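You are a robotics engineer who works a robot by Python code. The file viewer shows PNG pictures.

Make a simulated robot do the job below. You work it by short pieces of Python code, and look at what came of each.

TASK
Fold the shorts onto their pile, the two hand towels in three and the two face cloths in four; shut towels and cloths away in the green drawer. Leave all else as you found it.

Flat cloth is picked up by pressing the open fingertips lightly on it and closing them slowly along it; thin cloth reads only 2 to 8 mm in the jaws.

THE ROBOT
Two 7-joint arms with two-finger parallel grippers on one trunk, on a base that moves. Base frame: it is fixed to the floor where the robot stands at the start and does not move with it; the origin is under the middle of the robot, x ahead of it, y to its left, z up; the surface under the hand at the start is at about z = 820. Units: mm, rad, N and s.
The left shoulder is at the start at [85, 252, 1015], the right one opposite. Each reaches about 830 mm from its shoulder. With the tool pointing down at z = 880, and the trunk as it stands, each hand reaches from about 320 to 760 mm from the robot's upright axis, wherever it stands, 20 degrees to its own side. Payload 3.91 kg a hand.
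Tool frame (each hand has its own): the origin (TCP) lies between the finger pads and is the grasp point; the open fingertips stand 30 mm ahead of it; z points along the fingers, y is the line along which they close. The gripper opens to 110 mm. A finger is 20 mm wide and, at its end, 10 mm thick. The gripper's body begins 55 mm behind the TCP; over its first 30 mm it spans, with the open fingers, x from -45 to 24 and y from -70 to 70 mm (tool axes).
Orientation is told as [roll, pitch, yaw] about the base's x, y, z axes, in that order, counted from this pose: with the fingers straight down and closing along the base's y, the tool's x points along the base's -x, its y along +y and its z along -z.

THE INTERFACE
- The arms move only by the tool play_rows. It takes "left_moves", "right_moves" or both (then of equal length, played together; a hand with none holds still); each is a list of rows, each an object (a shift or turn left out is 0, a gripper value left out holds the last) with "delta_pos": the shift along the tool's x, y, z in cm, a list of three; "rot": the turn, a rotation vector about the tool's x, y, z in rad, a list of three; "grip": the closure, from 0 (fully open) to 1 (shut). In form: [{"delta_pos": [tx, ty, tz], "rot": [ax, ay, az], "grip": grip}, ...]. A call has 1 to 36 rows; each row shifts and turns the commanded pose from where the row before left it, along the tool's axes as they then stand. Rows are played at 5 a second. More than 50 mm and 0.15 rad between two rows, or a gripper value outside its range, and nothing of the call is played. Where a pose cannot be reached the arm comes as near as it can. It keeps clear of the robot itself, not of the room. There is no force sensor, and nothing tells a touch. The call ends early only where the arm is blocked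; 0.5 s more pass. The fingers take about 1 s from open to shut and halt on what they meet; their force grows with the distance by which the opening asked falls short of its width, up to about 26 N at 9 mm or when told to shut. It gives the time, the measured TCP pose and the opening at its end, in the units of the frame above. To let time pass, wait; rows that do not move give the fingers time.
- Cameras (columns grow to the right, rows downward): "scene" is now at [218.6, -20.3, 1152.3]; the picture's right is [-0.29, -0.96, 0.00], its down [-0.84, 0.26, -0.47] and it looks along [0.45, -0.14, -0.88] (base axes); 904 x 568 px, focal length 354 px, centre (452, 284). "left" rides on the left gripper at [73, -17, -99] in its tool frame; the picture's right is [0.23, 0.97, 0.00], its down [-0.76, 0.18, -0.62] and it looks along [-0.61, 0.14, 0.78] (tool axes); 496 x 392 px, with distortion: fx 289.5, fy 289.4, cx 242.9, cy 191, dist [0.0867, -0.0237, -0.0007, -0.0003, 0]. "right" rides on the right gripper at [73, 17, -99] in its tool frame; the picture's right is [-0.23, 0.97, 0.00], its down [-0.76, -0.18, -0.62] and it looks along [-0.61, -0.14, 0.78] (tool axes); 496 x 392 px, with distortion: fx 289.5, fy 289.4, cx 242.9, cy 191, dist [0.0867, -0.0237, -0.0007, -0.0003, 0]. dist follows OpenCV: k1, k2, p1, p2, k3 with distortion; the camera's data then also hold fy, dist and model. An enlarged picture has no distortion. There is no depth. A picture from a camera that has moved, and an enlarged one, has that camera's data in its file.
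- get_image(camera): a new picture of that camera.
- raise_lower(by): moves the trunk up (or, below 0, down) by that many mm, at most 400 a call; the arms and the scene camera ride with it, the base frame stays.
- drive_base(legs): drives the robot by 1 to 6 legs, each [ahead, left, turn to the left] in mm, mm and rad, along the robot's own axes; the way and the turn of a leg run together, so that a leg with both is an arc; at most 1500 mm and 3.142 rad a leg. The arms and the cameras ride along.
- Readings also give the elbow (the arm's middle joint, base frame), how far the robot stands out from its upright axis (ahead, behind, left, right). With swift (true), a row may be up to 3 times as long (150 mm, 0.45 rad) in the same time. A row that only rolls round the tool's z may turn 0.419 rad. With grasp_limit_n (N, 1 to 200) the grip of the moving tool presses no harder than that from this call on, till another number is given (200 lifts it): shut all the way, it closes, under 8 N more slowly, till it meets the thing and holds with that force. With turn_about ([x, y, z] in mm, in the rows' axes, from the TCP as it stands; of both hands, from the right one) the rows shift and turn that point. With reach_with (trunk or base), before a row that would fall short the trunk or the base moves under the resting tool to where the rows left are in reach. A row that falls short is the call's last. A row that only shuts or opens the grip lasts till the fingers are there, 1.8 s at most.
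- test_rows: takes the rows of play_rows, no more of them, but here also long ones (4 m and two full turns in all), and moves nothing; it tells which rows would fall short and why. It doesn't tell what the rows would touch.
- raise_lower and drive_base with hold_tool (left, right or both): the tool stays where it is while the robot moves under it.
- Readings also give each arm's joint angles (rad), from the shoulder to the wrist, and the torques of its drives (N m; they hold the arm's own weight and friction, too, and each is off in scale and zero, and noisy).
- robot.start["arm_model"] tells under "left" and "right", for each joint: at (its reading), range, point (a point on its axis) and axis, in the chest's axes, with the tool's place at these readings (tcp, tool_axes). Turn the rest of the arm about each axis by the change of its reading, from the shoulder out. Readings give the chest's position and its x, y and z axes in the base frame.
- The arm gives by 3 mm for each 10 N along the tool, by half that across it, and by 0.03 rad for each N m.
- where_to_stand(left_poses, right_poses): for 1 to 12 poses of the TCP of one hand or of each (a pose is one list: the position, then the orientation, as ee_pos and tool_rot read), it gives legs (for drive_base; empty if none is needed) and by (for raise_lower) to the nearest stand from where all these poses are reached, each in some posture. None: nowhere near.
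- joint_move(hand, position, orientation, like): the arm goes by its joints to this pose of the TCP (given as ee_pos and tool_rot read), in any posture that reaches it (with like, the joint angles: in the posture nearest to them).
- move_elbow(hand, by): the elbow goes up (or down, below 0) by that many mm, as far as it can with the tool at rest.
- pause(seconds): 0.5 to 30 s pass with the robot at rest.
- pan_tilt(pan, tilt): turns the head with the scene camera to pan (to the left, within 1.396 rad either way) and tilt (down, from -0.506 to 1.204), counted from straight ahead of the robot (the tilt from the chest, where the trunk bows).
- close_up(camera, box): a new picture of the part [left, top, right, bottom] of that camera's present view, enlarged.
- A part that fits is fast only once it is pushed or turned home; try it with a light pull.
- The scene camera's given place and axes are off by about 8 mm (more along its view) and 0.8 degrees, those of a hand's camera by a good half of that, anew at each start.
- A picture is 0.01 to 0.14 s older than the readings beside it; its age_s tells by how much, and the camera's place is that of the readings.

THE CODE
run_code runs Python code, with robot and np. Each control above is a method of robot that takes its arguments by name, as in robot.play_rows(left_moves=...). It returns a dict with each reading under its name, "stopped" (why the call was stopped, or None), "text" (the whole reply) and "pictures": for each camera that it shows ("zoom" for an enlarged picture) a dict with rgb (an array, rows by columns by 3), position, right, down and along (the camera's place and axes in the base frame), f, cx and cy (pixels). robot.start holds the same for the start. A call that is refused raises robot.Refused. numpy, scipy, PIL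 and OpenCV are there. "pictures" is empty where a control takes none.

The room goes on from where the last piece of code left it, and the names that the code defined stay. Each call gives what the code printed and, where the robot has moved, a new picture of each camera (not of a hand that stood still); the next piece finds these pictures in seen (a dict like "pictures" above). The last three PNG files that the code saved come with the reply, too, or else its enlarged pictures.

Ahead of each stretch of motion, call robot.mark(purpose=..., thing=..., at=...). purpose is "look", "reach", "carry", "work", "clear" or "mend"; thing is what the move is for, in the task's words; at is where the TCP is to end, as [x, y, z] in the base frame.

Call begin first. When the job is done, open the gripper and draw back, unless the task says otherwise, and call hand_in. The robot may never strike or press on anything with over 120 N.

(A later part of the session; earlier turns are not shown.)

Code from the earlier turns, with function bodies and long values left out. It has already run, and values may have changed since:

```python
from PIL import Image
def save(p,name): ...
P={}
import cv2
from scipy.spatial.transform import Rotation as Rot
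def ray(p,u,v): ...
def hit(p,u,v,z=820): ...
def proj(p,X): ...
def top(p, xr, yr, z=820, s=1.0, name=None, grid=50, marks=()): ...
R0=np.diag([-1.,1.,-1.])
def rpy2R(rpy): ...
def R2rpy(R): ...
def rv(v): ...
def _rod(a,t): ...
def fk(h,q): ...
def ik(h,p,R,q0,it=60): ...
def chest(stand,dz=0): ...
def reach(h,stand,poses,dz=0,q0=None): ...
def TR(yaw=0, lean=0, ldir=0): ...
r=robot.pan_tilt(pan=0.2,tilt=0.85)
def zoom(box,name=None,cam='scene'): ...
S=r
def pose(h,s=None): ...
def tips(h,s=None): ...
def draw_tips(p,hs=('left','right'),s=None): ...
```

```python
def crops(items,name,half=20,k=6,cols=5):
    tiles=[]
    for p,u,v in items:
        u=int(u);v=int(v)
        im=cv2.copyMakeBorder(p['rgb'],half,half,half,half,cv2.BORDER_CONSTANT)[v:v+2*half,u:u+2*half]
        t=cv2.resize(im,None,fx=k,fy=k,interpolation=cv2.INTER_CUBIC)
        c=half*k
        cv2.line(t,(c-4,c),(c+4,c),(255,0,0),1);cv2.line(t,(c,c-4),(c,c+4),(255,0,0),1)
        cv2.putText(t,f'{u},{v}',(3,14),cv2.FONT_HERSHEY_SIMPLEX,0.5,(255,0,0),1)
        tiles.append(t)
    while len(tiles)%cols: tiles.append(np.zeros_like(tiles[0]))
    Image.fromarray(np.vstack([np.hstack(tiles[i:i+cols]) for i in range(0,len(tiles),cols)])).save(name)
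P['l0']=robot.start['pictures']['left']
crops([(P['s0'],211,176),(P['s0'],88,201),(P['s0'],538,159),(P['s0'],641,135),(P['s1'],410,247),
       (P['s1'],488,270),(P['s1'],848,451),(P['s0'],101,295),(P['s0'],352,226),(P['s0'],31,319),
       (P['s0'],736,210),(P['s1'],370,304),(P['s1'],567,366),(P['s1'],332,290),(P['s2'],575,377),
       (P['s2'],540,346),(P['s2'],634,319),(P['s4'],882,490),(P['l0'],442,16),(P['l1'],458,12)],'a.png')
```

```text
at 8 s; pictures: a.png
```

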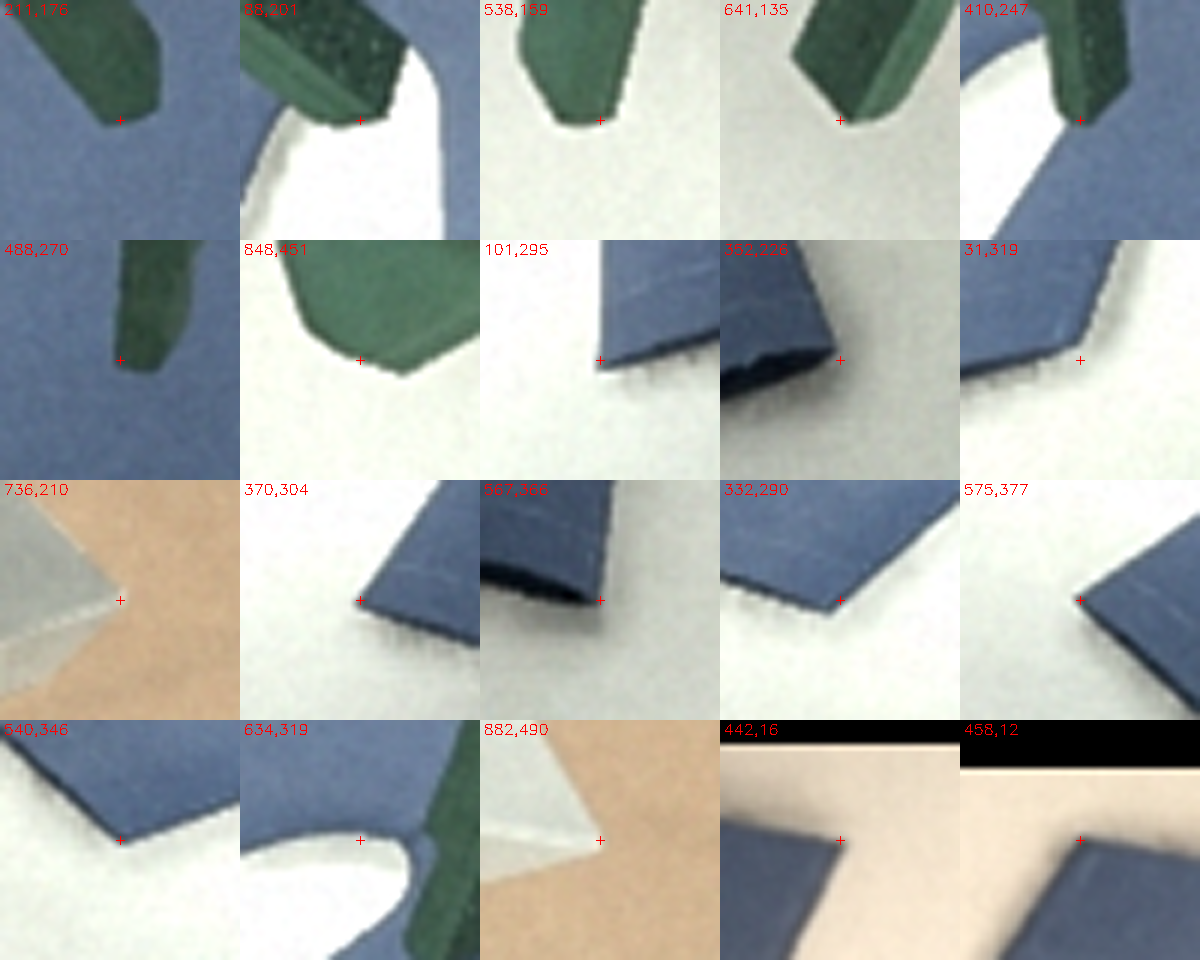

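```python
from scipy.optimize import least_squares
CAL={'scene':np.zeros(6),'left':np.zeros(6),'right':np.zeros(6)}
def corr(p,cam,c=None,base=None):
    c=CAL[cam] if c is None else c
    b=base or p   # full picture giving the camera's own axes
    B=np.array([b['right'],b['down'],b['along']]).T
    dR=B@rv(c[:3])@B.T
    q=dict(p); q['position']=np.array(p['position'])+B@c[3:]
    for k in('right','down','along'): q[k]=dR@np.array(p[k])
    return q
print({k:v for k,v in P['z6'].items() if k!='rgb'})
s00=robot.start; s44=S
def tipc(h,s,sg,a):
    p,R=pose(h,s); return p+R@np.array([a,sg*s[h+'_finger_gap']/2,30])
# near = tool +x
TIP=[('z6','scene','left',s44,1,10,194,320),('z6','scene','left',s44,1,-10,232,268),('z6','scene','left',s44,-1,10,705,384),
('z7','scene','right',s44,1,10,126,268),('z7','scene','right',s44,-1,-10,636,281),('z7','scene','right',s44,-1,10,679,348),
('s0','scene','left',s00,-1,10,208.5,176.7),('s0','scene','left',s00,1,10,92.5,200.5),('s0','scene','left',s00,1,-10,96,188.5),
('s0','scene','right',s00,1,10,540.3,159),('s0','scene','right',s00,-1,10,642,135.5),('s0','scene','right',s00,-1,-10,633,124),
('s1','scene','left',s00,1,10,411.8,248),('s1','scene','left',s00,1,-10,418.5,240.5),('s1','scene','left',s00,-1,10,487,271),('s1','scene','right',s00,1,10,855.5,453.5),
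('l1','left','left',s44,-1,10,136,104.7),('l1','left','left',s44,-1,-10,136,143.3),('l1','left','left',s44,1,10,362,156),('l1','left','left',s44,1,-10,346,184.7),
('r1','right','right',s44,-1,10,136.7,155.3),('r1','right','right',s44,-1,-10,151.3,184.7),('r1','right','right',s44,1,10,368,106.7),('r1','right','right',s44,1,-10,366.7,143.3)]
FE=[(0,'s0','scene',100.7,296.5),(0,'s1','scene',369.3,304.5),(0,'s2','scene',574.3,377),(0,'z4','scene',72,360),(0,'l0','left',443,16.5),
(1,'s0','scene',351.5,224.5),(1,'s1','scene',566.8,366.7),(1,'z4','scene',784,441),
(2,'s0','scene',31,316.5),(2,'s1','scene',330.5,292.3),(2,'s2','scene',540.5,346.7),(2,'l1','left',457.5,12),
(3,'s0','scene',737,209.5),(3,'s4','scene',882.5,490.5),(3,'r1','right',19.5,23),
(4,'z4','scene',165,44),(4,'l1','left',335,178.5)]
dzf=[2,3,2,0,2]
def res(x):
    C={'scene':x[:6],'left':x[6:12],'right':x[12:18]}; H={'left':x[18:21],'right':x[21:24]}; zt=x[24]; F=x[25:].reshape(-1,2); o=[]
    def cp(k,cam):
        q=corr(P[k],cam,C[cam])
        if cam!='scene': q['position']=q['position']+H[cam]
        return q
    for k,cam,h,s,sg,a,u,v in TIP:
        q=cp(k,cam); uu,vv=proj(q,tipc(h,s,sg,a)+H[h]); w=354/q['f']/(1 if cam=='scene' else 1.5); o+=[(uu-u)*w,(vv-v)*w]
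    for i,k,cam,u,v in FE:
        q=cp(k,cam); uu,vv=proj(q,[F[i,0],F[i,1],zt+dzf[i]]); w=354/q['f']; o+=[(uu-u)*w,(vv-v)*w]
    o+=list(x[:3]/0.012)+list(x[3:6]/np.array([7,7,12]))+list(x[6:9]/0.007)+list(x[9:12]/4)+list(x[12:15]/0.007)+list(x[15:18]/4)+list(x[18:24]/2)+[(zt-820)/6]
    return np.array(o,float)
x0=np.r_[np.zeros(24),820,490,290,500,20,485,355,390,-440,665,330]
so=least_squares(res,x0); x=so.x
np.set_printoptions(precision=3,suppress=True,linewidth=150)
print(x[:6],x[6:12],x[12:18],x[18:24],x[24],x[25:].reshape(-1,2),sep='\n'); print(np.round(so.fun,1))
print(np.sqrt(np.diag(np.linalg.inv(so.jac.T@so.jac)))[:25])
CAL['scene']=x[:6];CAL['left']=x[6:12];CAL['right']=x[12:18]
```

```text
{'position': array([ 207.3,   17. , 1272.4]), 'right': array([ 0.1994, -0.9799,  0.    ]), 'down': array([-0.7348, -0.1495, -0.6616]), 'along': array([ 0.6483,  0.1319, -0.7499]), 'f': 2287.6, 'cx': 981.3, 'cy': 800.4, 'age_s': 0.029}
[  0.016  -0.016  -0.002   4.253  -0.278 -15.199]
[ 0.002 -0.    -0.003 -3.386 -0.466  3.614]
[-0.005 -0.004 -0.006 -1.877 -0.448  4.668]
[-2.209 -3.547 -0.428  0.075  1.964 -0.596]
821.6851514454875
[[ 492.248  302.417]
 [ 510.531   22.005]
 [ 487.925  370.597]
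 [ 395.678 -441.872]
 [ 675.315  347.318]]
[ 0.2  0.2  0.4 -0.3 -0.6 -0.5  1.  -0.2 -0.5 -0.2 -0.1  0.7 -1.4  0.5  0.2  1.   0.3 -1.   0.5 -0.9  0.2  0.8 -1.  -0.1 -0.   0.3  0.6  0.1 -0.5
 -0.7  0.6 -0.3  0.2  0.2  0.2  0.5  0.4 -1.3 -1.3  0.6 -0.6 -1.2  1.5  0.4  0.  -0.9 -0.5  1.5  0.2  0.2 -0.1  0.   0.2 -0.3  0.6 -0.5  0.2 -0.1
  0.2  0.1 -0.2  0.1  0.1 -0.3  0.   0.1  0.  -0.2  0.4  0.1  0.1 -0.   0.2  0.1 -0.8  0.6 -0.4  0.5 -0.6  0.3 -0.3  0.1  1.3 -1.3 -0.1  0.6 -0.
 -1.3  0.3 -0.1 -0.4 -0.8 -0.1  0.9 -0.7 -0.6 -0.9 -0.5 -0.1  1.2 -1.1 -1.8 -0.2  0.   1.  -0.3  0.3]
[0.003 0.002 0.002 1.149 1.505 1.131 0.006 0.004 0.004 0.822 0.868 0.74  0.006 0.004 0.004 0.825 0.907 0.734 1.393 1.25  1.456 1.506 1.289 1.527
 1.915]
at 8 s; pictures: none, as the robot has not moved
```

```python
ZT=821.5
def snap(cam='scene'):
    return corr(robot.get_image(camera=cam)['pictures'][cam],cam)
def zoomc(box,name=None,cam='scene'):
    return corr(zoom(box,name,cam),cam)
c4=corr(P['s4'],'scene')
top(c4,(300,1150),(-480,720),z=ZT+3,name='t1.png')
c5=corr(P['z5'],'scene')
for n,(u,v),z in [('bot waist L',(372,468),823),('bot waist R',(765,513),823),('bot hem L',(118,333),823),('top waist L',(362,397),858),('top far L',(141,64),855),('top far R',(660,97),855),('top waist R',(805,433),858),('top hem L',(124,286),848),('wall',(707,54),ZT),('wall2',(0,10),ZT)]:
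    print(n,hit(c5,u,v,z))
# triangulate pile corners
c0=corr(P['s0'],'scene'); cz1=corr(P['z1'],'scene')
def tri(obs):
    A=np.zeros((3,3));b=np.zeros(3)
    for p,u,v in obs:
        o,d=ray(p,u,v); M=np.eye(3)-np.outer(d,d); A+=M;b+=M@o
    return np.linalg.solve(A,b)
print(tri([(c5,362,397),(cz1,477,347)]),tri([(c5,141,64),(cz1,295,96)]),tri([(c5,124,286),(cz1,271,241)]),tri([(c5,118,323),(cz1,262,269)]))
```

```text
bot waist L [ 715.75  -171.216  823.   ]
bot waist R [ 720.764 -334.835  823.   ]
bot hem L [789.385 -57.077 823.   ]
top waist L [ 721.274 -156.775  858.   ]
top far L [994.014 -57.541 855.   ]
top far R [1012.666 -336.281  855.   ]
top waist R [ 734.681 -336.976  858.   ]
top hem L [793.936 -55.093 848.   ]
wall [1134.619 -401.811  821.5  ]
wall2 [1107.586   27.463  821.5  ]
[ 717.732 -155.489  860.999] [978.325 -56.399 863.377] [784.99  -54.2   854.499] [775.141 -54.61  839.877]
at 8 s; pictures: t1.png
```

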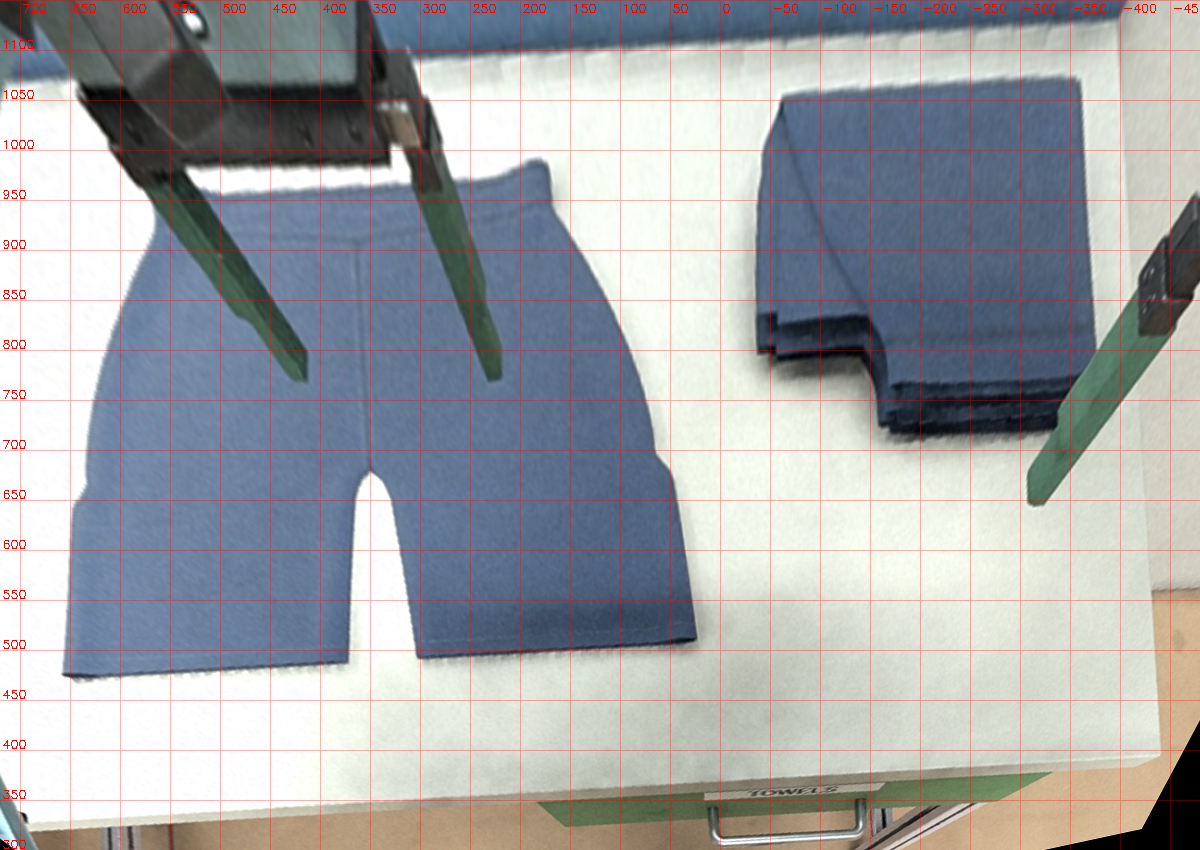

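```python
TH=0.059; RT=rv([0,0,TH])
def W(u,v,z): return RT@np.array([u,v,z],float)      # table frame -> base
def U(p): return RT.T@np.asarray(p,float)
def OT(yaw=0,pitch=0,roll=0):
    # table frame: yaw about z; pitch>0: fingers lean ahead (about the closing line); roll>0: fingers lean to the closing line's +side (left)
    return RT@rv([0,0,yaw])@rv([roll,0,0])@rv([0,-pitch,0])@R0
def tipT(u,v,z,R):
    # TCP for which the lowest fingertip edge (jaws shut) is at table point u,v,z
    a=10*np.sign(-R[2,0]) if abs(R[2,0])>0.02 else 0
    low=(R@np.array([a,0,30]))[2]; c=R@np.array([0,0,30])
    return W(u,v,z)-np.array([c[0],c[1],low])
def topT(p,ur,vr,z=None,s=1.0,name=None,grid=50,marks=()):
    q=dict(p)
    for k in('position','right','down','along'): q[k]=RT.T@np.array(p[k])
    return top(q,ur,vr,ZT+2 if z is None else z,s,name,grid,marks)
def hitT(p,u,v,z=None): return U(hit(p,u,v,ZT+2 if z is None else z))
def base_now(s=None):
    s=s or S; return np.array(s['robot x, y, heading'],float)
def chest_at(standT,s=None):
    s=s or S; b=base_now(s); Rb=rv([0,0,b[2]])
    c=Rb.T@(np.array(s['chest position'])-[b[0],b[1],0]); Rc=Rb.T@np.array(s['chest axes']).T
    Rn=rv([0,0,standT[2]+TH]); return W(standT[0],standT[1],0)+Rn@c,Rn@Rc
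def reach(h,standT,poses,q0=None):
    c,Rc=chest_at(standT); q=np.array(S[h+'_joint angles']) if q0 is None else q0; out=[]
    for p,R in poses:
        q,e,Pp=ik(h,Rc.T@(np.array(p,float)-c),Rc.T@R,q); out.append((round(e,1),np.round(q,2).tolist(),np.round(U(c+Rc@Pp[3])).tolist()))
    return out
def to_here(standT,p,R):
    b=base_now(); Rn=rv([0,0,b[2]-standT[2]-TH]); return Rn@(p-W(standT[0],standT[1],0))+[b[0],b[1],0],Rn@R
def mkrows(start,poses):
    p,R=start; rows=[]
    for e in poses:
        p1,R1=e[0],e[1]
        row={'delta_pos':(R.T@(p1-p)/10).tolist(),'rot':Rot.from_matrix(R.T@R1).as_rotvec().tolist()}
        if len(e)>2 and e[2] is not None: row['grip']=float(np.clip(e[2],0,1))
        rows.append(row); p,R=p1,R1
    return rows
def test_at(standT,L=None,Rr=None):
    kw={}
    if L: kw['left_moves']=mkrows(pose('left'),[to_here(standT,e[0],e[1]) for e in L])
    if Rr: kw['right_moves']=mkrows(pose('right'),[to_here(standT,e[0],e[1]) for e in Rr])
    return robot.test_rows(**kw)['text']
def PT(u,v,dz,yaw=0,pitch=0,roll=0):
    R=OT(yaw,pitch,roll); return (tipT(u,v,ZT+dz,R),R)
topT(c4,(330,1130),(-480,720),name='t1.png')
Ls=[PT(960,132,60,0,0.6),PT(960,132,0,0,0.6),PT(960,194,85,0,0.6)]
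Rs=[PT(535,15,60),PT(535,15,0),PT(535,170,200)]
for stn in[(200,50,0),(200,100,-0.1),(200,150,-0.2),(200,200,-0.35),(220,150,-0.3)]:
    print(stn,reach('left',stn,Ls)[1:],reach('right',stn,Rs)[1:],sep='\n  '); print(test_at(stn,Ls,Rs))
```

```text
(200, 50, 0)
  [(np.float64(0.1), [1.79, 0.16, -1.34, 0.94, -2.34, 1.13, -2.28], [593.0, 322.0, 1025.0]), (np.float64(0.0), [1.9, 0.33, -1.28, 1.11, -2.24, 1.26, -2.36], [591.0, 380.0, 1062.0])]
  [(np.float64(0.1), [1.73, 0.34, -1.49, 2.17, -1.86, 1.72, -1.35], [574.0, -289.0, 1005.0]), (np.float64(0.4), [2.08, -0.2, -1.18, 1.66, -1.53, 1.96, -1.27], [590.0, -111.0, 1125.0])]
every row is in reach
(200, 100, -0.1)
  [(np.float64(0.1), [1.79, 0.21, -1.36, 1.02, -2.37, 1.18, -2.16], [618.0, 350.0, 1024.0]), (np.float64(0.0), [1.89, 0.4, -1.29, 1.21, -2.27, 1.32, -2.23], [618.0, 411.0, 1061.0])]
  [(np.float64(0.1), [1.72, 0.4, -1.47, 2.19, -1.87, 1.73, -1.49], [531.0, -291.0, 1002.0]), (np.float64(0.0), [2.06, -0.17, -1.16, 1.74, -1.51, 1.98, -1.33], [574.0, -111.0, 1119.0])]
every row is in reach
(200, 150, -0.2)
  [(np.float64(0.1), [1.79, 0.26, -1.37, 1.06, -2.39, 1.23, -2.06], [642.0, 371.0, 1025.0]), (np.float64(0.0), [1.89, 0.45, -1.3, 1.28, -2.29, 1.37, -2.13], [645.0, 434.0, 1061.0])]
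  [(np.float64(0.1), [1.7, 0.45, -1.44, 2.18, -1.87, 1.73, -1.65], [481.0, -286.0, 1001.0]), (np.float64(0.0), [2.05, -0.12, -1.15, 1.8, -1.49, 1.98, -1.41], [552.0, -111.0, 1116.0])]
every row is in reach
(200, 200, -0.35)
  [(np.float64(0.1), [1.78, 0.38, -1.36, 1.17, -2.41, 1.3, -1.94], [674.0, 395.0, 1024.0]), (np.float64(0.0), [1.88, 0.58, -1.3, 1.39, -2.31, 1.44, -2.01], [679.0, 458.0, 1061.0])]
  [(np.float64(0.1), [1.71, 0.42, -1.43, 2.1, -1.87, 1.73, -1.87], [418.0, -268.0, 1003.0]), (np.float64(0.3), [2.05, -0.13, -1.15, 1.8, -1.49, 1.99, -1.56], [509.0, -111.0, 1116.0])]
every row is in reach
(220, 150, -0.3)
  [(np.float64(0.1), [1.76, 0.47, -1.36, 1.34, -2.42, 1.33, -1.93], [681.0, 399.0, 1020.0]), (np.float64(0.0), [1.86, 0.66, -1.29, 1.52, -2.29, 1.44, -2.01], [679.0, 457.0, 1058.0])]
  [(np.float64(0.1), [1.72, 0.35, -1.47, 2.16, -1.87, 1.73, -1.67], [476.0, -285.0, 1001.0]), (np.float64(0.0), [2.05, -0.23, -1.16, 1.78, -1.5, 1.99, -1.43], [545.0, -112.0, 1116.0])]
right hand would fall short: row 3 (row 3: the arm would meet the robot's body; short by 28.0 mm and 0.0 rad; the last pose is in reach with the trunk moved by -50.0 mm; with reach_with the robot looks for a place from which the rows are in reach)
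at 8 s; pictures: scene, t1.png
```

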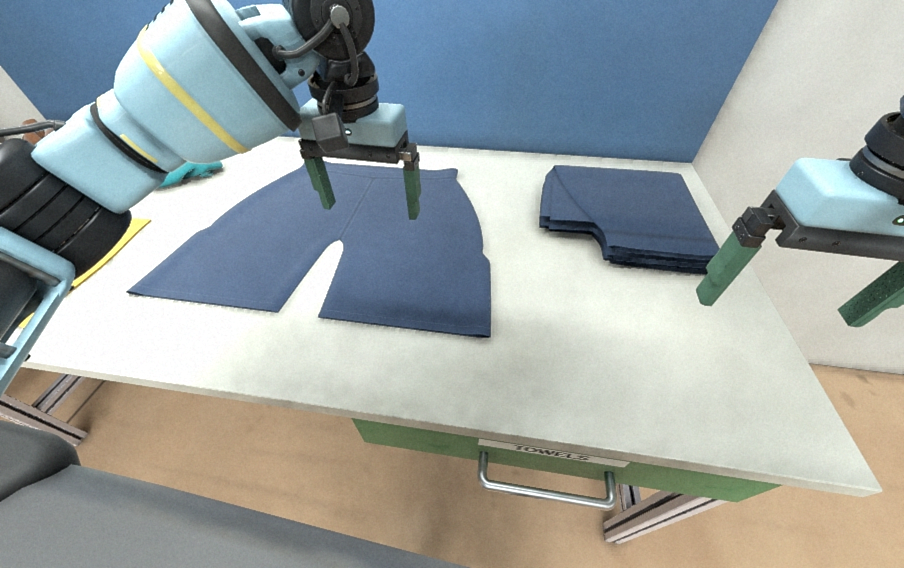

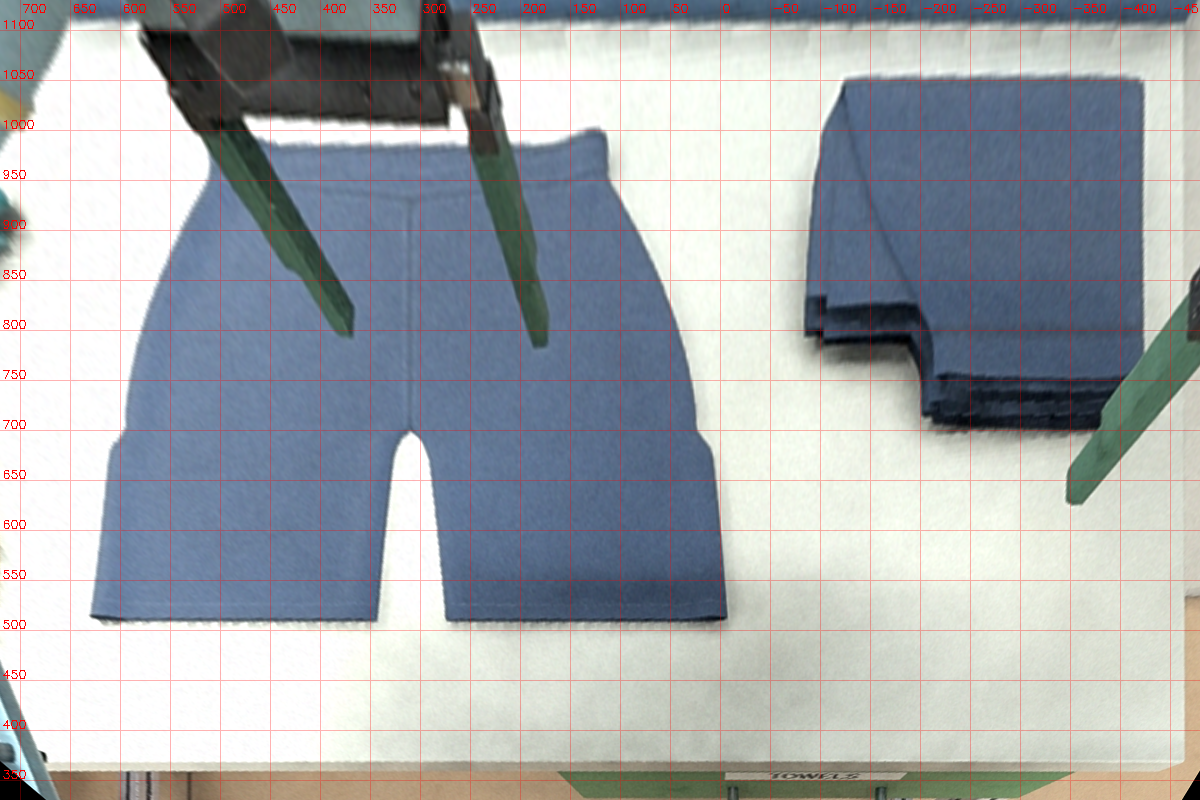

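```python
Le=[PT(960,430,85,0,0.6),PT(960,455,8,0,0.6,-0.3),PT(960,490,50,0,0.6,-0.3)]
Re=[PT(535,480,180),PT(535,580,8,0,0,-0.4),PT(535,620,50,0,0,-0.4)]
for stn in[(190,500,0),(190,550,-0.1),(190,600,-0.2),(190,650,-0.3),(190,700,-0.4),(190,750,-0.5),(170,650,-0.35)]:
    print(stn,reach('left',stn,Le)[1:],reach('right',stn,Re)[1:],sep='\n  '); print(test_at(stn,Le,Re))
```

```text
(190, 500, 0)
  [(np.float64(11.4), [1.88, -0.38, -0.38, 0.05, -2.84, 0.79, -2.64], [565.0, 615.0, 1078.0]), (np.float64(50.2), [1.95, -0.38, -0.4, 0.05, -2.84, 0.88, -2.6], [566.0, 614.0, 1101.0])]
  [(np.float64(0.2), [1.91, -0.26, -1.67, 1.51, -1.64, 1.9, -1.35], [569.0, 360.0, 1057.0]), (np.float64(1.0), [1.94, -0.38, -1.57, 1.35, -1.63, 1.99, -1.4], [555.0, 397.0, 1071.0])]
left hand would fall short: row 1, 2 (row 1: the arm would meet the robot's body; short by 34.0 mm and 0.052 rad; another posture of the arm reaches the last pose; with reach_with the robot looks for a place from which the rows are in reach)
right hand would fall short: row 2, 3 (row 2: the arm would meet the other arm; short by 151.0 mm and 0.297 rad; no clear posture reaches the last pose from here; it does with the base 71.0 mm ahead and 71.0 to the left; it does with the tool turned by [0.192, 0.175, -0.07] rad about the base axes; with reach_with the robot looks for a place from which the rows are in reach)
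(190, 550, -0.1)
  [(np.float64(26.2), [1.88, -0.38, -0.5, 0.05, -2.84, 0.8, -2.47], [572.0, 624.0, 1077.0]), (np.float64(68.6), [1.95, -0.38, -0.51, 0.05, -2.84, 0.9, -2.45], [574.0, 623.0, 1100.0])]
  [(np.float64(0.2), [1.91, -0.22, -1.67, 1.61, -1.67, 1.91, -1.4], [556.0, 358.0, 1055.0]), (np.float64(0.1), [1.97, -0.34, -1.6, 1.47, -1.62, 1.97, -1.42], [548.0, 397.0, 1077.0])]
left hand would fall short: row 1, 2 (row 1: the arm would meet the robot's body; short by 31.0 mm and 0.052 rad; another posture of the arm reaches the last pose; with reach_with the robot looks for a place from which the rows are in reach)
right hand would fall short: row 2, 3 (row 2: the arm would meet the other arm; short by 75.0 mm and 0.157 rad; no clear posture reaches the last pose from here; it does with the base 71.0 mm ahead and 71.0 to the left; it does with the tool turned by [0.175, 0.192, -0.07] rad about the base axes; with reach_with the robot looks for a place from which the rows are in reach)
(190, 600, -0.2)
  [(np.float64(44.6), [1.88, -0.38, -0.62, 0.05, -2.84, 0.82, -2.3], [576.0, 633.0, 1076.0]), (np.float64(86.4), [1.96, -0.38, -0.62, 0.05, -2.84, 0.93, -2.3], [578.0, 633.0, 1099.0])]
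  [(np.float64(0.2), [1.9, -0.17, -1.67, 1.69, -1.71, 1.92, -1.47], [536.0, 357.0, 1051.0]), (np.float64(0.1), [1.95, -0.29, -1.59, 1.58, -1.65, 1.98, -1.47], [534.0, 397.0, 1073.0])]
left hand would fall short: row 1, 2 (row 1: the arm is stretched; short by 31.0 mm and 0.07 rad; another posture of the arm reaches the last pose; with reach_with the robot looks for a place from which the rows are in reach)
right hand would fall short: row 3 (row 3: the arm would meet the robot's body; short by 8.0 mm and 0.0 rad; the last pose is in reach with the trunk moved by 50.0 mm; with reach_with the robot looks for a place from which the rows are in reach)
(190, 650, -0.3)
  [(np.float64(66.3), [1.88, -0.38, -0.74, 0.05, -2.84, 0.86, -2.14], [575.0, 642.0, 1075.0]), (np.float64(105.2), [1.95, -0.38, -0.73, 0.05, -2.84, 0.96, -2.15], [577.0, 642.0, 1097.0])]
  [(np.float64(0.2), [1.89, -0.12, -1.66, 1.75, -1.76, 1.94, -1.56], [508.0, 358.0, 1047.0]), (np.float64(0.2), [1.96, -0.24, -1.59, 1.65, -1.68, 1.99, -1.54], [513.0, 398.0, 1073.0])]
left hand would fall short: row 1, 2 (row 1: the arm is stretched; short by 37.0 mm and 0.087 rad; another posture of the arm reaches the last pose; with reach_with the robot looks for a place from which the rows are in reach)
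(190, 700, -0.4)
  [(np.float64(11.3), [1.9, -0.25, -1.33, 0.05, -2.12, 0.81, -2.21], [595.0, 678.0, 1064.0]), (np.float64(43.7), [1.97, -0.21, -1.3, 0.05, -2.07, 0.9, -2.29], [607.0, 687.0, 1087.0])]
  [(np.float64(0.2), [1.88, -0.08, -1.65, 1.78, -1.82, 1.95, -1.68], [474.0, 363.0, 1045.0]), (np.float64(0.4), [1.96, -0.2, -1.59, 1.71, -1.72, 1.99, -1.64], [485.0, 401.0, 1072.0])]
left hand would fall short: row 1, 2 (row 1: the arm is stretched; short by 45.0 mm and 0.105 rad; another posture of the arm reaches the last pose; with reach_with the robot looks for a place from which the rows are in reach)
(190, 750, -0.5)
  [(np.float64(3.2), [1.9, -0.21, -1.35, 0.05, -2.15, 0.81, -2.13], [601.0, 697.0, 1063.0]), (np.float64(37.5), [1.98, -0.17, -1.32, 0.05, -2.1, 0.91, -2.21], [612.0, 705.0, 1086.0])]
  [(np.float64(0.1), [1.88, -0.04, -1.64, 1.79, -1.88, 1.94, -1.83], [434.0, 374.0, 1044.0]), (np.float64(0.4), [1.95, -0.15, -1.59, 1.74, -1.77, 1.99, -1.77], [450.0, 409.0, 1071.0])]
left hand would fall short: row 1, 2 (row 1: the arm is stretched; short by 57.0 mm and 0.14 rad; another posture of the arm reaches the last pose; with reach_with the robot looks for a place from which the rows are in reach)
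(170, 650, -0.35)
  [(np.float64(12.4), [1.9, -0.22, -1.31, 0.05, -2.07, 0.79, -2.33], [583.0, 657.0, 1064.0]), (np.float64(42.0), [1.98, -0.17, -1.28, 0.05, -2.02, 0.88, -2.41], [594.0, 668.0, 1087.0])]
  [(np.float64(0.2), [1.9, -0.18, -1.66, 1.63, -1.79, 1.92, -1.67], [476.0, 363.0, 1051.0]), (np.float64(0.1), [1.95, -0.3, -1.59, 1.54, -1.73, 1.99, -1.66], [479.0, 402.0, 1072.0])]
left hand would fall short: row 1, 2 (row 1: the arm is stretched; short by 38.0 mm and 0.087 rad; another posture of the arm reaches the last pose; with reach_with the robot looks for a place from which the rows are in reach)
right hand would fall short: row 3 (row 3: the arm would meet the robot's body; short by 10.0 mm and 0.0 rad; the last pose is in reach with the trunk moved by 50.0 mm; with reach_with the robot looks for a place from which the rows are in reach)
at 8 s; pictures: scene
```

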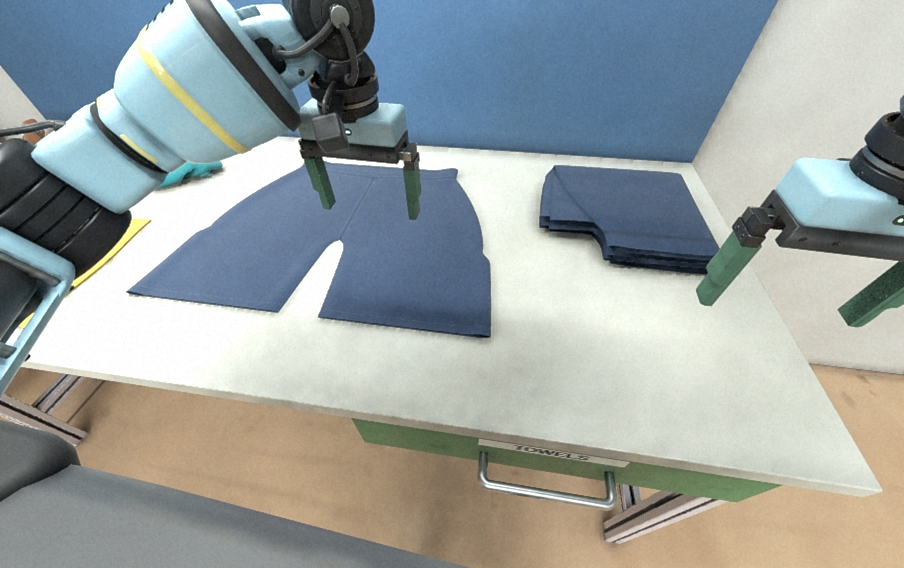

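```python
def short(t): 
    import re
    return ' | '.join(l[:130] for l in t.split('\n'))
Le=[PT(958,400,95,-0.2,0.8),PT(958,455,8,-0.25,0.8,0),PT(945,490,45,-0.25,0.8,0)]
Re=[PT(545,460,180),PT(545,580,8,0,0,-0.2),PT(545,615,45,0,0,-0.2)]
for stn in[(200,550,-0.1),(200,600,-0.2),(200,650,-0.3),(210,650,-0.3),(210,600,-0.25),(210,700,-0.4),(220,680,-0.35)]:
    print(stn,reach('left',stn,Le)[1],reach('right',stn,Re)[1],sep='\n  '); print(short(test_at(stn,Le,Re)))
```

```text
(200, 550, -0.1)
  (np.float64(0.1), [1.79, 0.01, -1.43, 0.9, -2.51, 0.95, -2.18], [612.0, 733.0, 1022.0])
  (np.float64(0.1), [1.86, -0.09, -1.6, 1.76, -1.74, 1.8, -1.39], [569.0, 316.0, 1041.0])
every row is in reach
(200, 600, -0.2)
  (np.float64(0.1), [1.8, 0.03, -1.44, 0.89, -2.53, 0.99, -2.1], [630.0, 746.0, 1024.0])
  (np.float64(0.1), [1.85, -0.04, -1.59, 1.82, -1.77, 1.82, -1.48], [542.0, 315.0, 1037.0])
every row is in reach
(200, 650, -0.3)
  (np.float64(0.1), [1.81, 0.04, -1.45, 0.85, -2.54, 1.01, -2.04], [644.0, 755.0, 1027.0])
  (np.float64(0.1), [1.84, 0.0, -1.58, 1.86, -1.8, 1.83, -1.59], [509.0, 317.0, 1034.0])
every row is in reach
(210, 650, -0.3)
  (np.float64(0.0), [1.81, 0.06, -1.46, 0.92, -2.56, 1.05, -2.0], [657.0, 762.0, 1025.0])
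  (np.float64(0.1), [1.84, 0.01, -1.58, 1.9, -1.8, 1.83, -1.56], [518.0, 316.0, 1033.0])
every row is in reach
(210, 600, -0.25)
  (np.float64(0.0), [1.79, 0.15, -1.45, 1.06, -2.56, 1.06, -2.02], [656.0, 762.0, 1020.0])
  (np.float64(0.1), [1.86, -0.09, -1.6, 1.81, -1.77, 1.81, -1.49], [540.0, 315.0, 1039.0])
every row is in reach
(210, 700, -0.4)
  (np.float64(0.1), [1.81, 0.06, -1.46, 0.86, -2.56, 1.06, -1.96], [666.0, 767.0, 1028.0])
  (np.float64(0.1), [1.83, 0.05, -1.57, 1.91, -1.83, 1.84, -1.7], [478.0, 323.0, 1031.0])
every row is in reach
(220, 680, -0.35)
  (np.float64(0.0), [1.81, 0.06, -1.47, 0.93, -2.57, 1.08, -1.95], [672.0, 770.0, 1026.0])
  (np.float64(0.1), [1.83, 0.05, -1.58, 1.95, -1.81, 1.84, -1.6], [506.0, 318.0, 1030.0])
every row is in reach
at 8 s; pictures: scene
```

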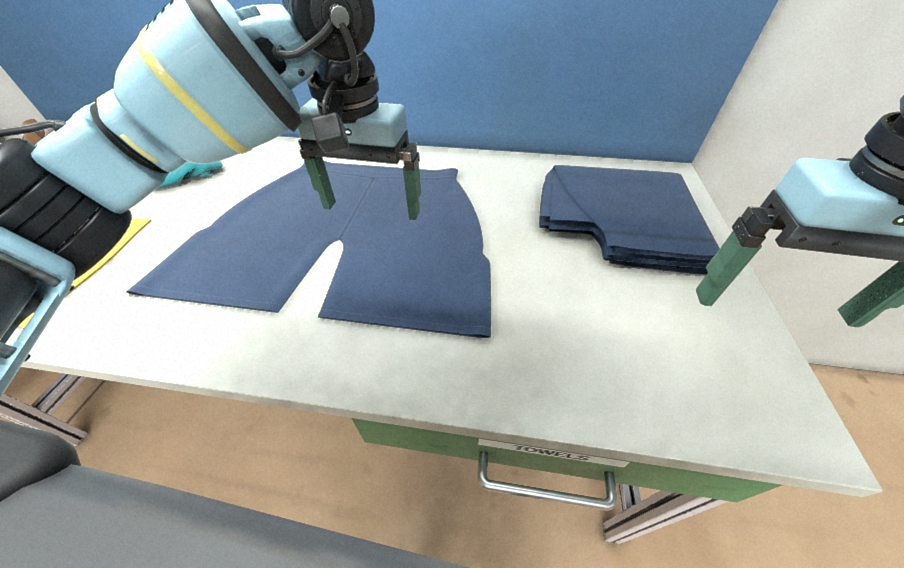

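```python
Ls=[PT(958,132,50,0,0.75),PT(958,132,0,0,0.75),PT(958,185,80,-0.05,0.8)]
Rs=[PT(540,15,50),PT(540,15,0),PT(540,150,190)]
for stn in[(210,190,0),(210,160,0)]:
    print(stn,reach('left',stn,Ls)[1],reach('right',stn,Rs)[1],sep='\n  '); print(short(test_at(stn,Ls,Rs)))
def standT(s=None):
    b=base_now(s); u=U([b[0],b[1],0]); return np.array([u[0],u[1],b[2]-TH])
def leg_to(stn,frm=None):
    a=standT() if frm is None else frm; d=rv([0,0,-a[2]])[:2,:2]@(np.array(stn[:2])-a[:2]); f=stn[2]-a[2]
    if abs(f)>1e-4:
        V=np.array([[np.sin(f)/f,-(1-np.cos(f))/f],[(1-np.cos(f))/f,np.sin(f)/f]]); d=np.linalg.solve(V,d)
    return [float(d[0]),float(d[1]),float(f)]
CMD={}
def upd(r,reset=True):
    global S
    S=r
    if reset:
        for h in('left','right'): CMD[h]=pose(h)
def status():
    print('t',S['time'],'stand',np.round(standT(),3),'stopped',S['stopped'])
    for h in('left','right'):
        p,R=pose(h); print(h,'tip',np.round(U(p+R@[0,0,30]),1),'gap',S[h+'_finger_gap'],'dev',np.round(U(p-CMD[h][0]),1),'q',S[h+'_joint angles'],'tq',S[h+'_joint torques'])
def drive(stn,**kw):
    r=robot.drive_base(legs=[leg_to(stn)],**kw); upd(r); status()
def ridept(p,stn):
    a=standT(); return RT@(rv([0,0,stn[2]-a[2]])@(U(p)-[a[0],a[1],0])+[stn[0],stn[1],0])
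stn=(210,180,0)
robot.mark(purpose="reach", thing="shorts", at=ridept(pose('left')[0],stn).tolist())
drive(stn)
topT(snap(),(330,1130),(-480,720),name='t1.png');
```

```text
(210, 190, 0)
  (np.float64(0.2), [1.81, -0.19, -1.46, 0.69, -2.52, 1.04, -2.05], [591.0, 348.0, 1029.0])
  (np.float64(0.0), [1.61, 0.82, -1.35, 2.43, -1.88, 1.72, -1.6], [502.0, -289.0, 1005.0])
every row is in reach
(210, 160, 0)
  (np.float64(0.1), [1.79, -0.07, -1.45, 0.85, -2.54, 1.08, -2.03], [599.0, 356.0, 1023.0])
  (np.float64(0.0), [1.63, 0.71, -1.39, 2.39, -1.88, 1.73, -1.52], [526.0, -291.0, 1001.0])
every row is in reach
t 10.0 stand [217.773 177.969  -0.004] stopped None
left tip [ 781.1  378.9 1000.9] gap 110.1 dev [0. 0. 0.] q [2.014, 0.581, -1.141, 1.508, -1.651, 1.958, -2.232] tq [18.25, 0.96, 7.81, 1.26, -0.24, -0.04, -0.02]
right tip [ 676.2  -64.1 1024.2] gap 110.1 dev [0. 0. 0.] q [2.012, 0.813, -1.07, 1.936, -1.445, 2.007, -1.993] tq [16.86, -0.29, 11.2, -0.04, 0.09, -0.34, 0.24]
at 10 s; pictures: scene, right, left, t1.png
```

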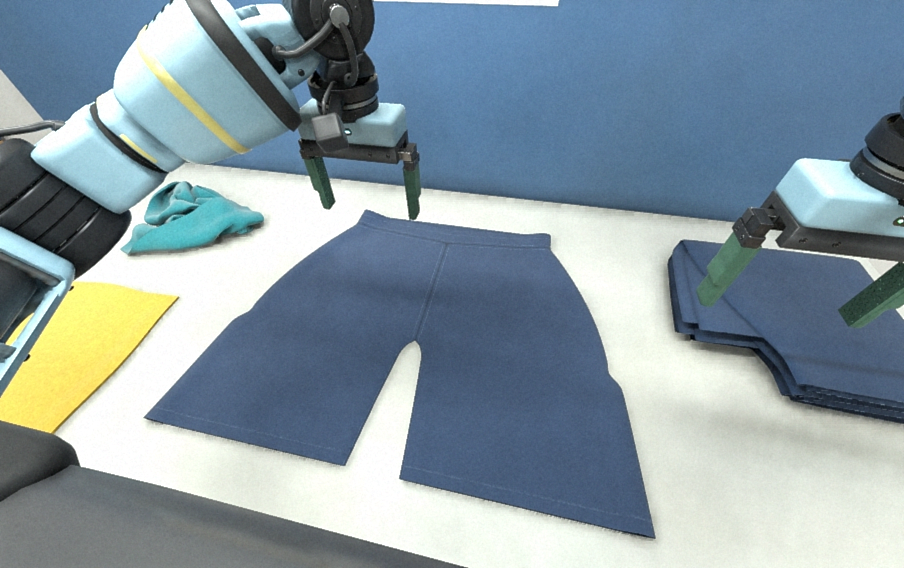

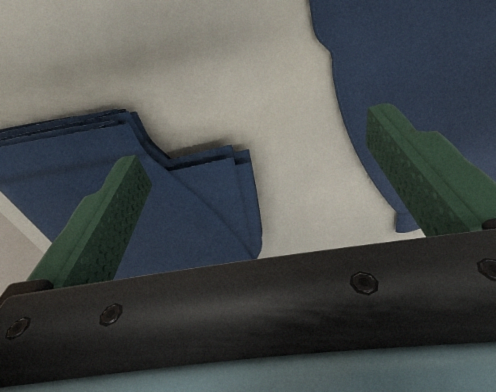

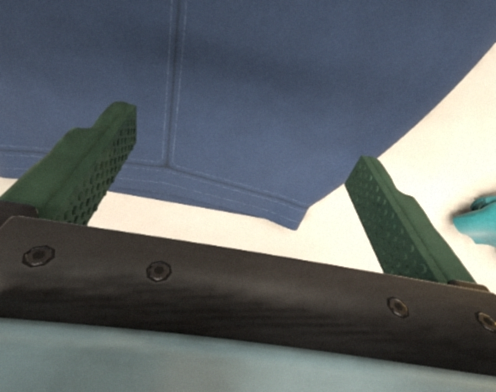

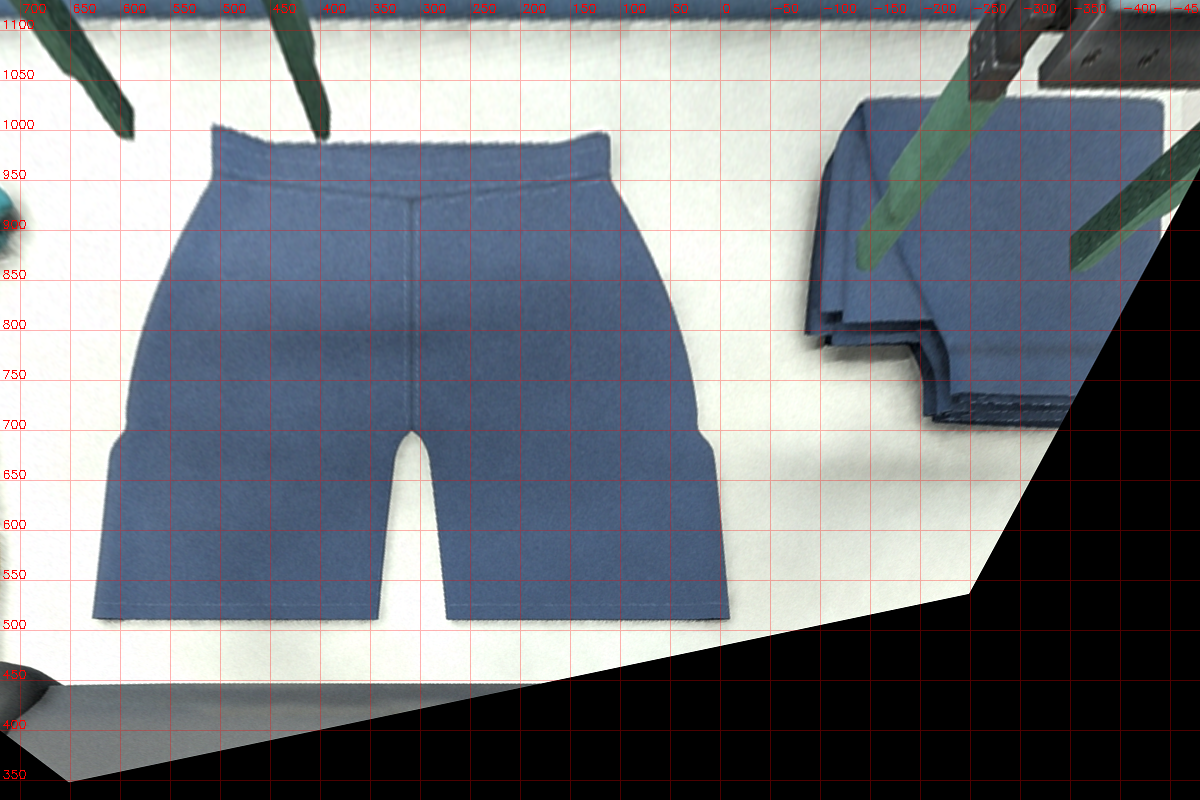

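```python
from scipy.interpolate import PchipInterpolator
from scipy.spatial.transform import Slerp
GR={'left':0.0,'right':0.0}
def G(gap): return 1-gap/110.
def plan(L=None,R=None,step=40,astep=0.12,start=None,ease=True):
    ws={h:w for h,w in(('left',L),('right',R)) if w}
    n=max(len(w) for w in ws.values()); full={}
    for h,w in ws.items():
        s0=(start or CMD)[h]; f=[(s0[0],s0[1],GR[h])]
        for e in list(w)+[w[-1]]*(n-len(w)):
            f.append((np.array(e[0],float),e[1],e[2] if len(e)>2 and e[2] is not None else f[-1][2]))
        full[h]=f
    steps=step if hasattr(step,'__len__') else [step]*n
    t=[0]
    for i in range(n):
        c=0.3
        for f in full.values():
            c=max(c,np.linalg.norm(f[i+1][0]-f[i][0])/steps[i],Rot.from_matrix(f[i][1].T@f[i+1][1]).magnitude()/astep,abs(f[i+1][2]-f[i][2])/0.2)
        t.append(t[-1]+c)
    t=np.array(t); N=int(np.ceil(t[-1]-1e-6))
    while True:
        if ease and N>=4:
            w=np.ones(N+1); w[0]=w[-1]=0.5; ts=np.cumsum(w)/w.sum()*t[-1]
        else: ts=np.arange(1,N+1)/N*t[-1]
        ts=np.minimum(ts,t[-1]); out={}; ok=True
        for h,f in full.items():
            pos=PchipInterpolator(t,np.array([e[0] for e in f]))(ts); Rs=Slerp(t,Rot.from_matrix(np.array([e[1] for e in f])))(ts).as_matrix(); g=np.interp(ts,t,[e[2] for e in f])
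            out[h]=list(zip(pos,Rs,g))
            for row in mkrows(f[0][:2],out[h]):
                if np.linalg.norm(row['delta_pos'])>4.9 or np.linalg.norm(row['rot'])>0.147: ok=False
        if ok: return out
        N+=1
def check(paths):
    n=len(next(iter(paths.values()))); k=int(np.ceil(n/36))
    kw={h+'_moves':mkrows(CMD[h],p[k-1::k][:35]+([p[-1]] if k>1 else p[35:36])) for h,p in paths.items()}
    return robot.test_rows(**kw)['text']
def play(paths,test=True,quiet=False,**kw):
    if test:
        t=check(paths)
        if 'every row is in reach' not in t: print('NOT PLAYED:',t); raise RuntimeError('reach')
    n=len(next(iter(paths.values())))
    for i in range(0,n,36):
        args={h+'_moves':mkrows(CMD[h],p[i:i+36]) for h,p in paths.items()}
        r=robot.play_rows(**args,**kw)
        for h,p in paths.items():
            e=p[i:i+36][-1]; CMD[h]=(e[0],e[1]); GR[h]=e[2]
        upd(r,reset=bool(r['stopped']))
        if r['stopped']: print(r['text']); status(); raise RuntimeError('stopped')
    if not quiet: status()
    return r
def go(L=None,R=None,purpose=None,thing=None,step=40,astep=0.12,ease=True,**kw):
    paths=plan(L,R,step,astep,ease=ease)
    if purpose: robot.mark(purpose=purpose,thing=thing,at=[float(a) for a in (L or R)[-1][0]])
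    return play(paths,**kw)
def PG(u,v,dz,yaw=0,pitch=0,roll=0,gap=None):
    return PT(u,v,dz,yaw,pitch,roll)+(None if gap is None else G(gap),)
go(L=[PG(930,160,80,0,0.68,0,55),PG(963,130,20,0,0.75,0,50)],R=[PG(560,0,80,0,0,0,55),PG(540,13,20,0,0,0,50)],purpose='reach',thing='shorts',step=[42,25])
```

```text
t 12.9 stand [218.202 178.444  -0.004] stopped None
left tip [963.8 130.5 847.9] gap 50.4 dev [ 0.9  0.4 -0.3] q [1.897, -0.119, -1.593, 0.799, -2.375, 1.059, -1.983] tq [20.74, -0.62, 5.7, 1.7, -0.66, -0.34, -0.03]
right tip [540.8  13.3 841.1] gap 50.1 dev [ 0.9  0.4 -0.4] q [1.876, 0.796, -1.56, 2.443, -1.759, 1.599, -1.499] tq [13.63, 1.12, 10.16, 1.7, 0.11, -0.18, 0.13]
at 13 s; pictures: scene, right, left
```

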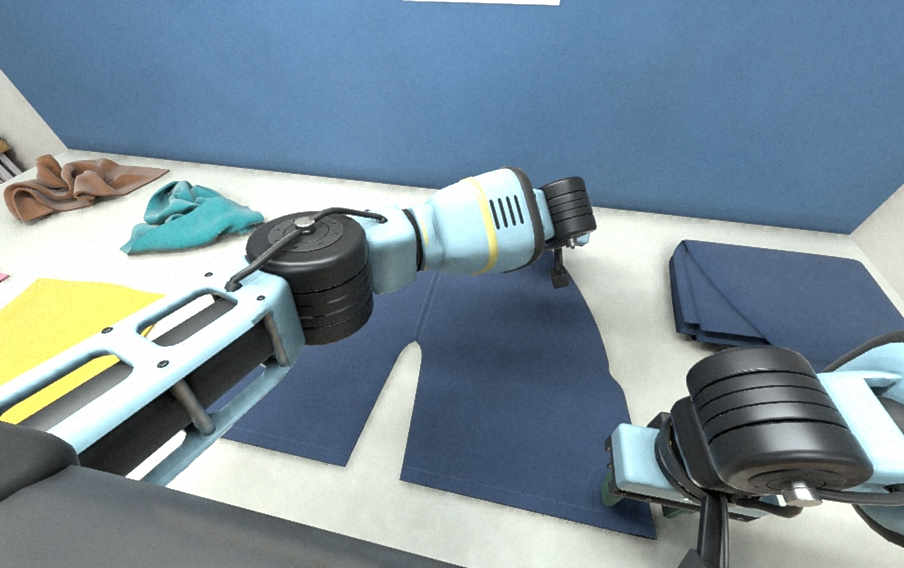

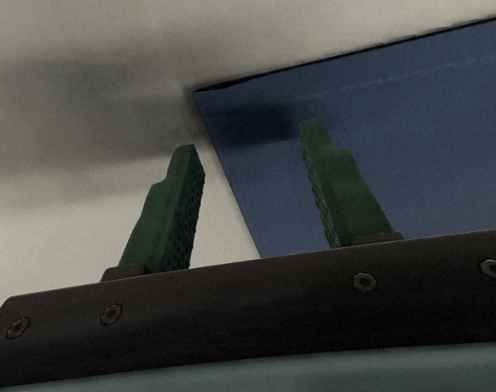

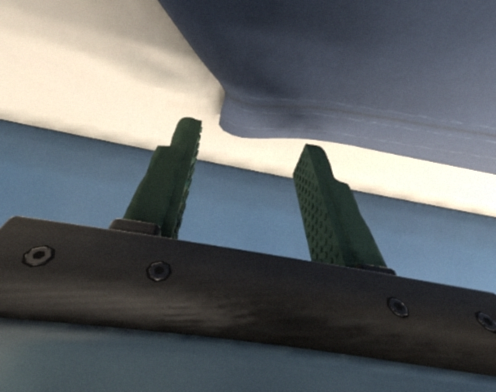

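```python
go(L=[PG(960,130,3,0,0.75)],R=[PG(540,13,3)],purpose='reach',thing='shorts',step=8)
go(L=[PG(960,130,-1,0,0.75)],R=[PG(540,13,-1)],step=3)
zoom([130,60,390,265],'a.png','right');zoom([130,60,390,265],'b.png','left');
```

```text
t 13.9 stand [218.302 178.438  -0.004] stopped None
left tip [961.2 130.3 831.2] gap 50.4 dev [1.4 0.1 0. ] q [1.873, -0.124, -1.611, 0.789, -2.395, 1.038, -1.962] tq [20.03, -1.04, 5.66, 1.74, -0.6, -0.29, 0.04]
right tip [540.2  12.9 824.4] gap 50.1 dev [ 0.3  0.1 -0.1] q [1.84, 0.796, -1.588, 2.435, -1.815, 1.581, -1.506] tq [14.13, 1.3, 9.67, 3.12, 0.2, -0.14, 0.23]
t 14.7 stand [218.302 178.438  -0.004] stopped None
left tip [961.2 130.4 830.3] gap 50.4 dev [1.2 0.2 2.9] q [1.869, -0.127, -1.614, 0.784, -2.4, 1.035, -1.962] tq [15.45, -1.76, 3.96, 1.57, 0.33, -0.03, 0.13]
right tip [540.7  13.1 822.1] gap 49.8 dev [0.7 0.1 1.6] q [1.834, 0.798, -1.592, 2.433, -1.829, 1.574, -1.51] tq [11.84, 0.72, 8.89, 2.46, 0.08, -0.34, 0.25]
at 15 s; pictures: scene, right, left, a.png, b.png
```

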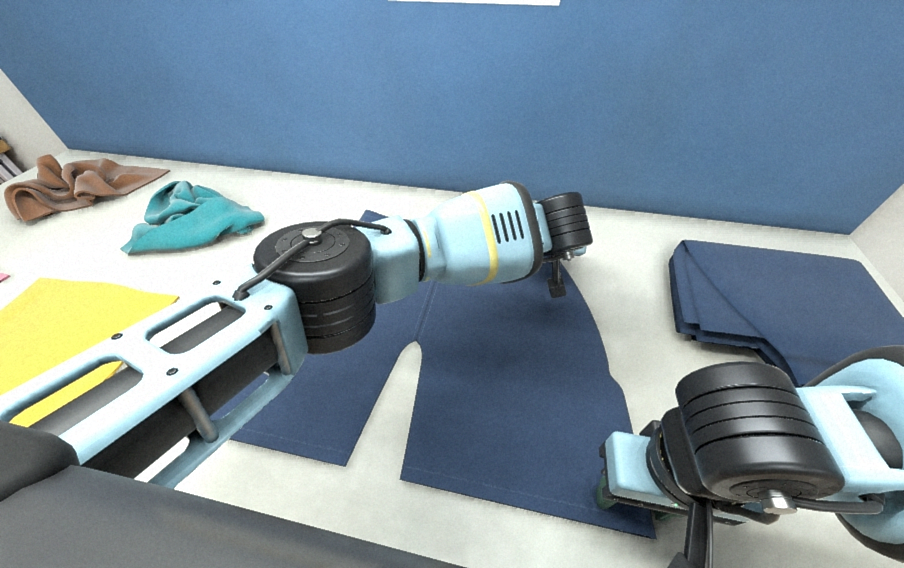

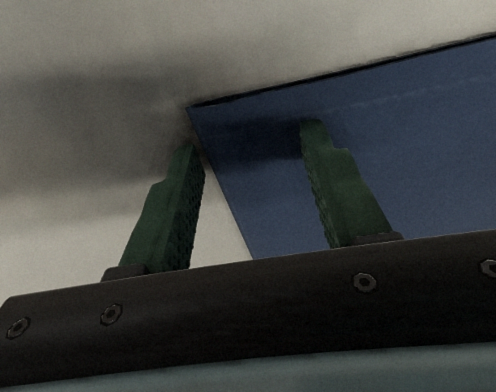

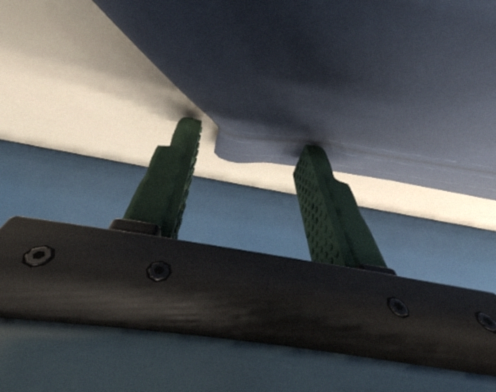

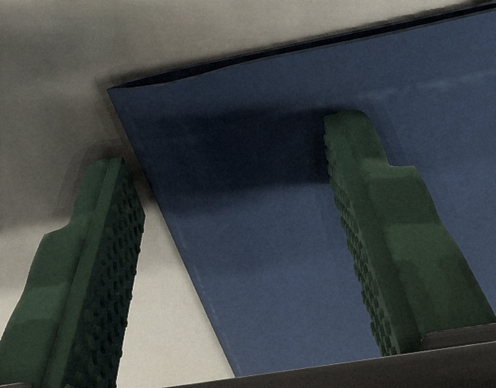

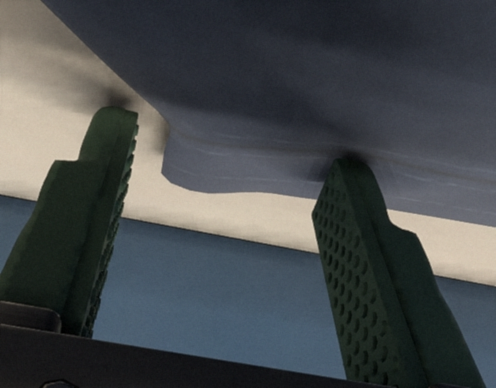

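```python
def pinch(hs,shift=None,n=7,purpose='reach',thing='shorts',**kw):
    paths={}
    for h in hs:
        p,R=CMD[h]; d=np.zeros(3) if not shift or h not in shift else RT@np.array(shift[h],float)
        paths[h]=[(p+d*min(1,(i+1)/n),R,GR[h]+(1-GR[h])*min(1,(i+1)/n)) for i in range(n+1)]
    robot.mark(purpose=purpose,thing=thing,at=paths[hs[0]][-1][0].tolist())
    return play(paths,test=False,**kw)
pinch(['left','right'],{'left':[0,10,0],'right':[0,10,0]})
zoom([130,60,390,265],'a.png','right');zoom([130,60,390,265],'b.png','left');
```

```text
t 16.4 stand [218.296 178.338  -0.004] stopped None
left tip [960.4 138.5 830.6] gap 7.8 dev [ 0.3 -1.5  3.1] q [1.871, -0.084, -1.618, 0.845, -2.407, 1.037, -1.941] tq [15.72, 0.99, 3.95, 1.16, 0.0, 0.28, -0.03]
right tip [540.9  22.5 823. ] gap 11.4 dev [ 0.9 -0.4  2.5] q [1.834, 0.761, -1.588, 2.421, -1.826, 1.585, -1.485] tq [11.47, 0.12, 7.79, 2.09, 0.23, -0.56, 0.16]
at 16 s; pictures: scene, right, left, a.png, b.png
```

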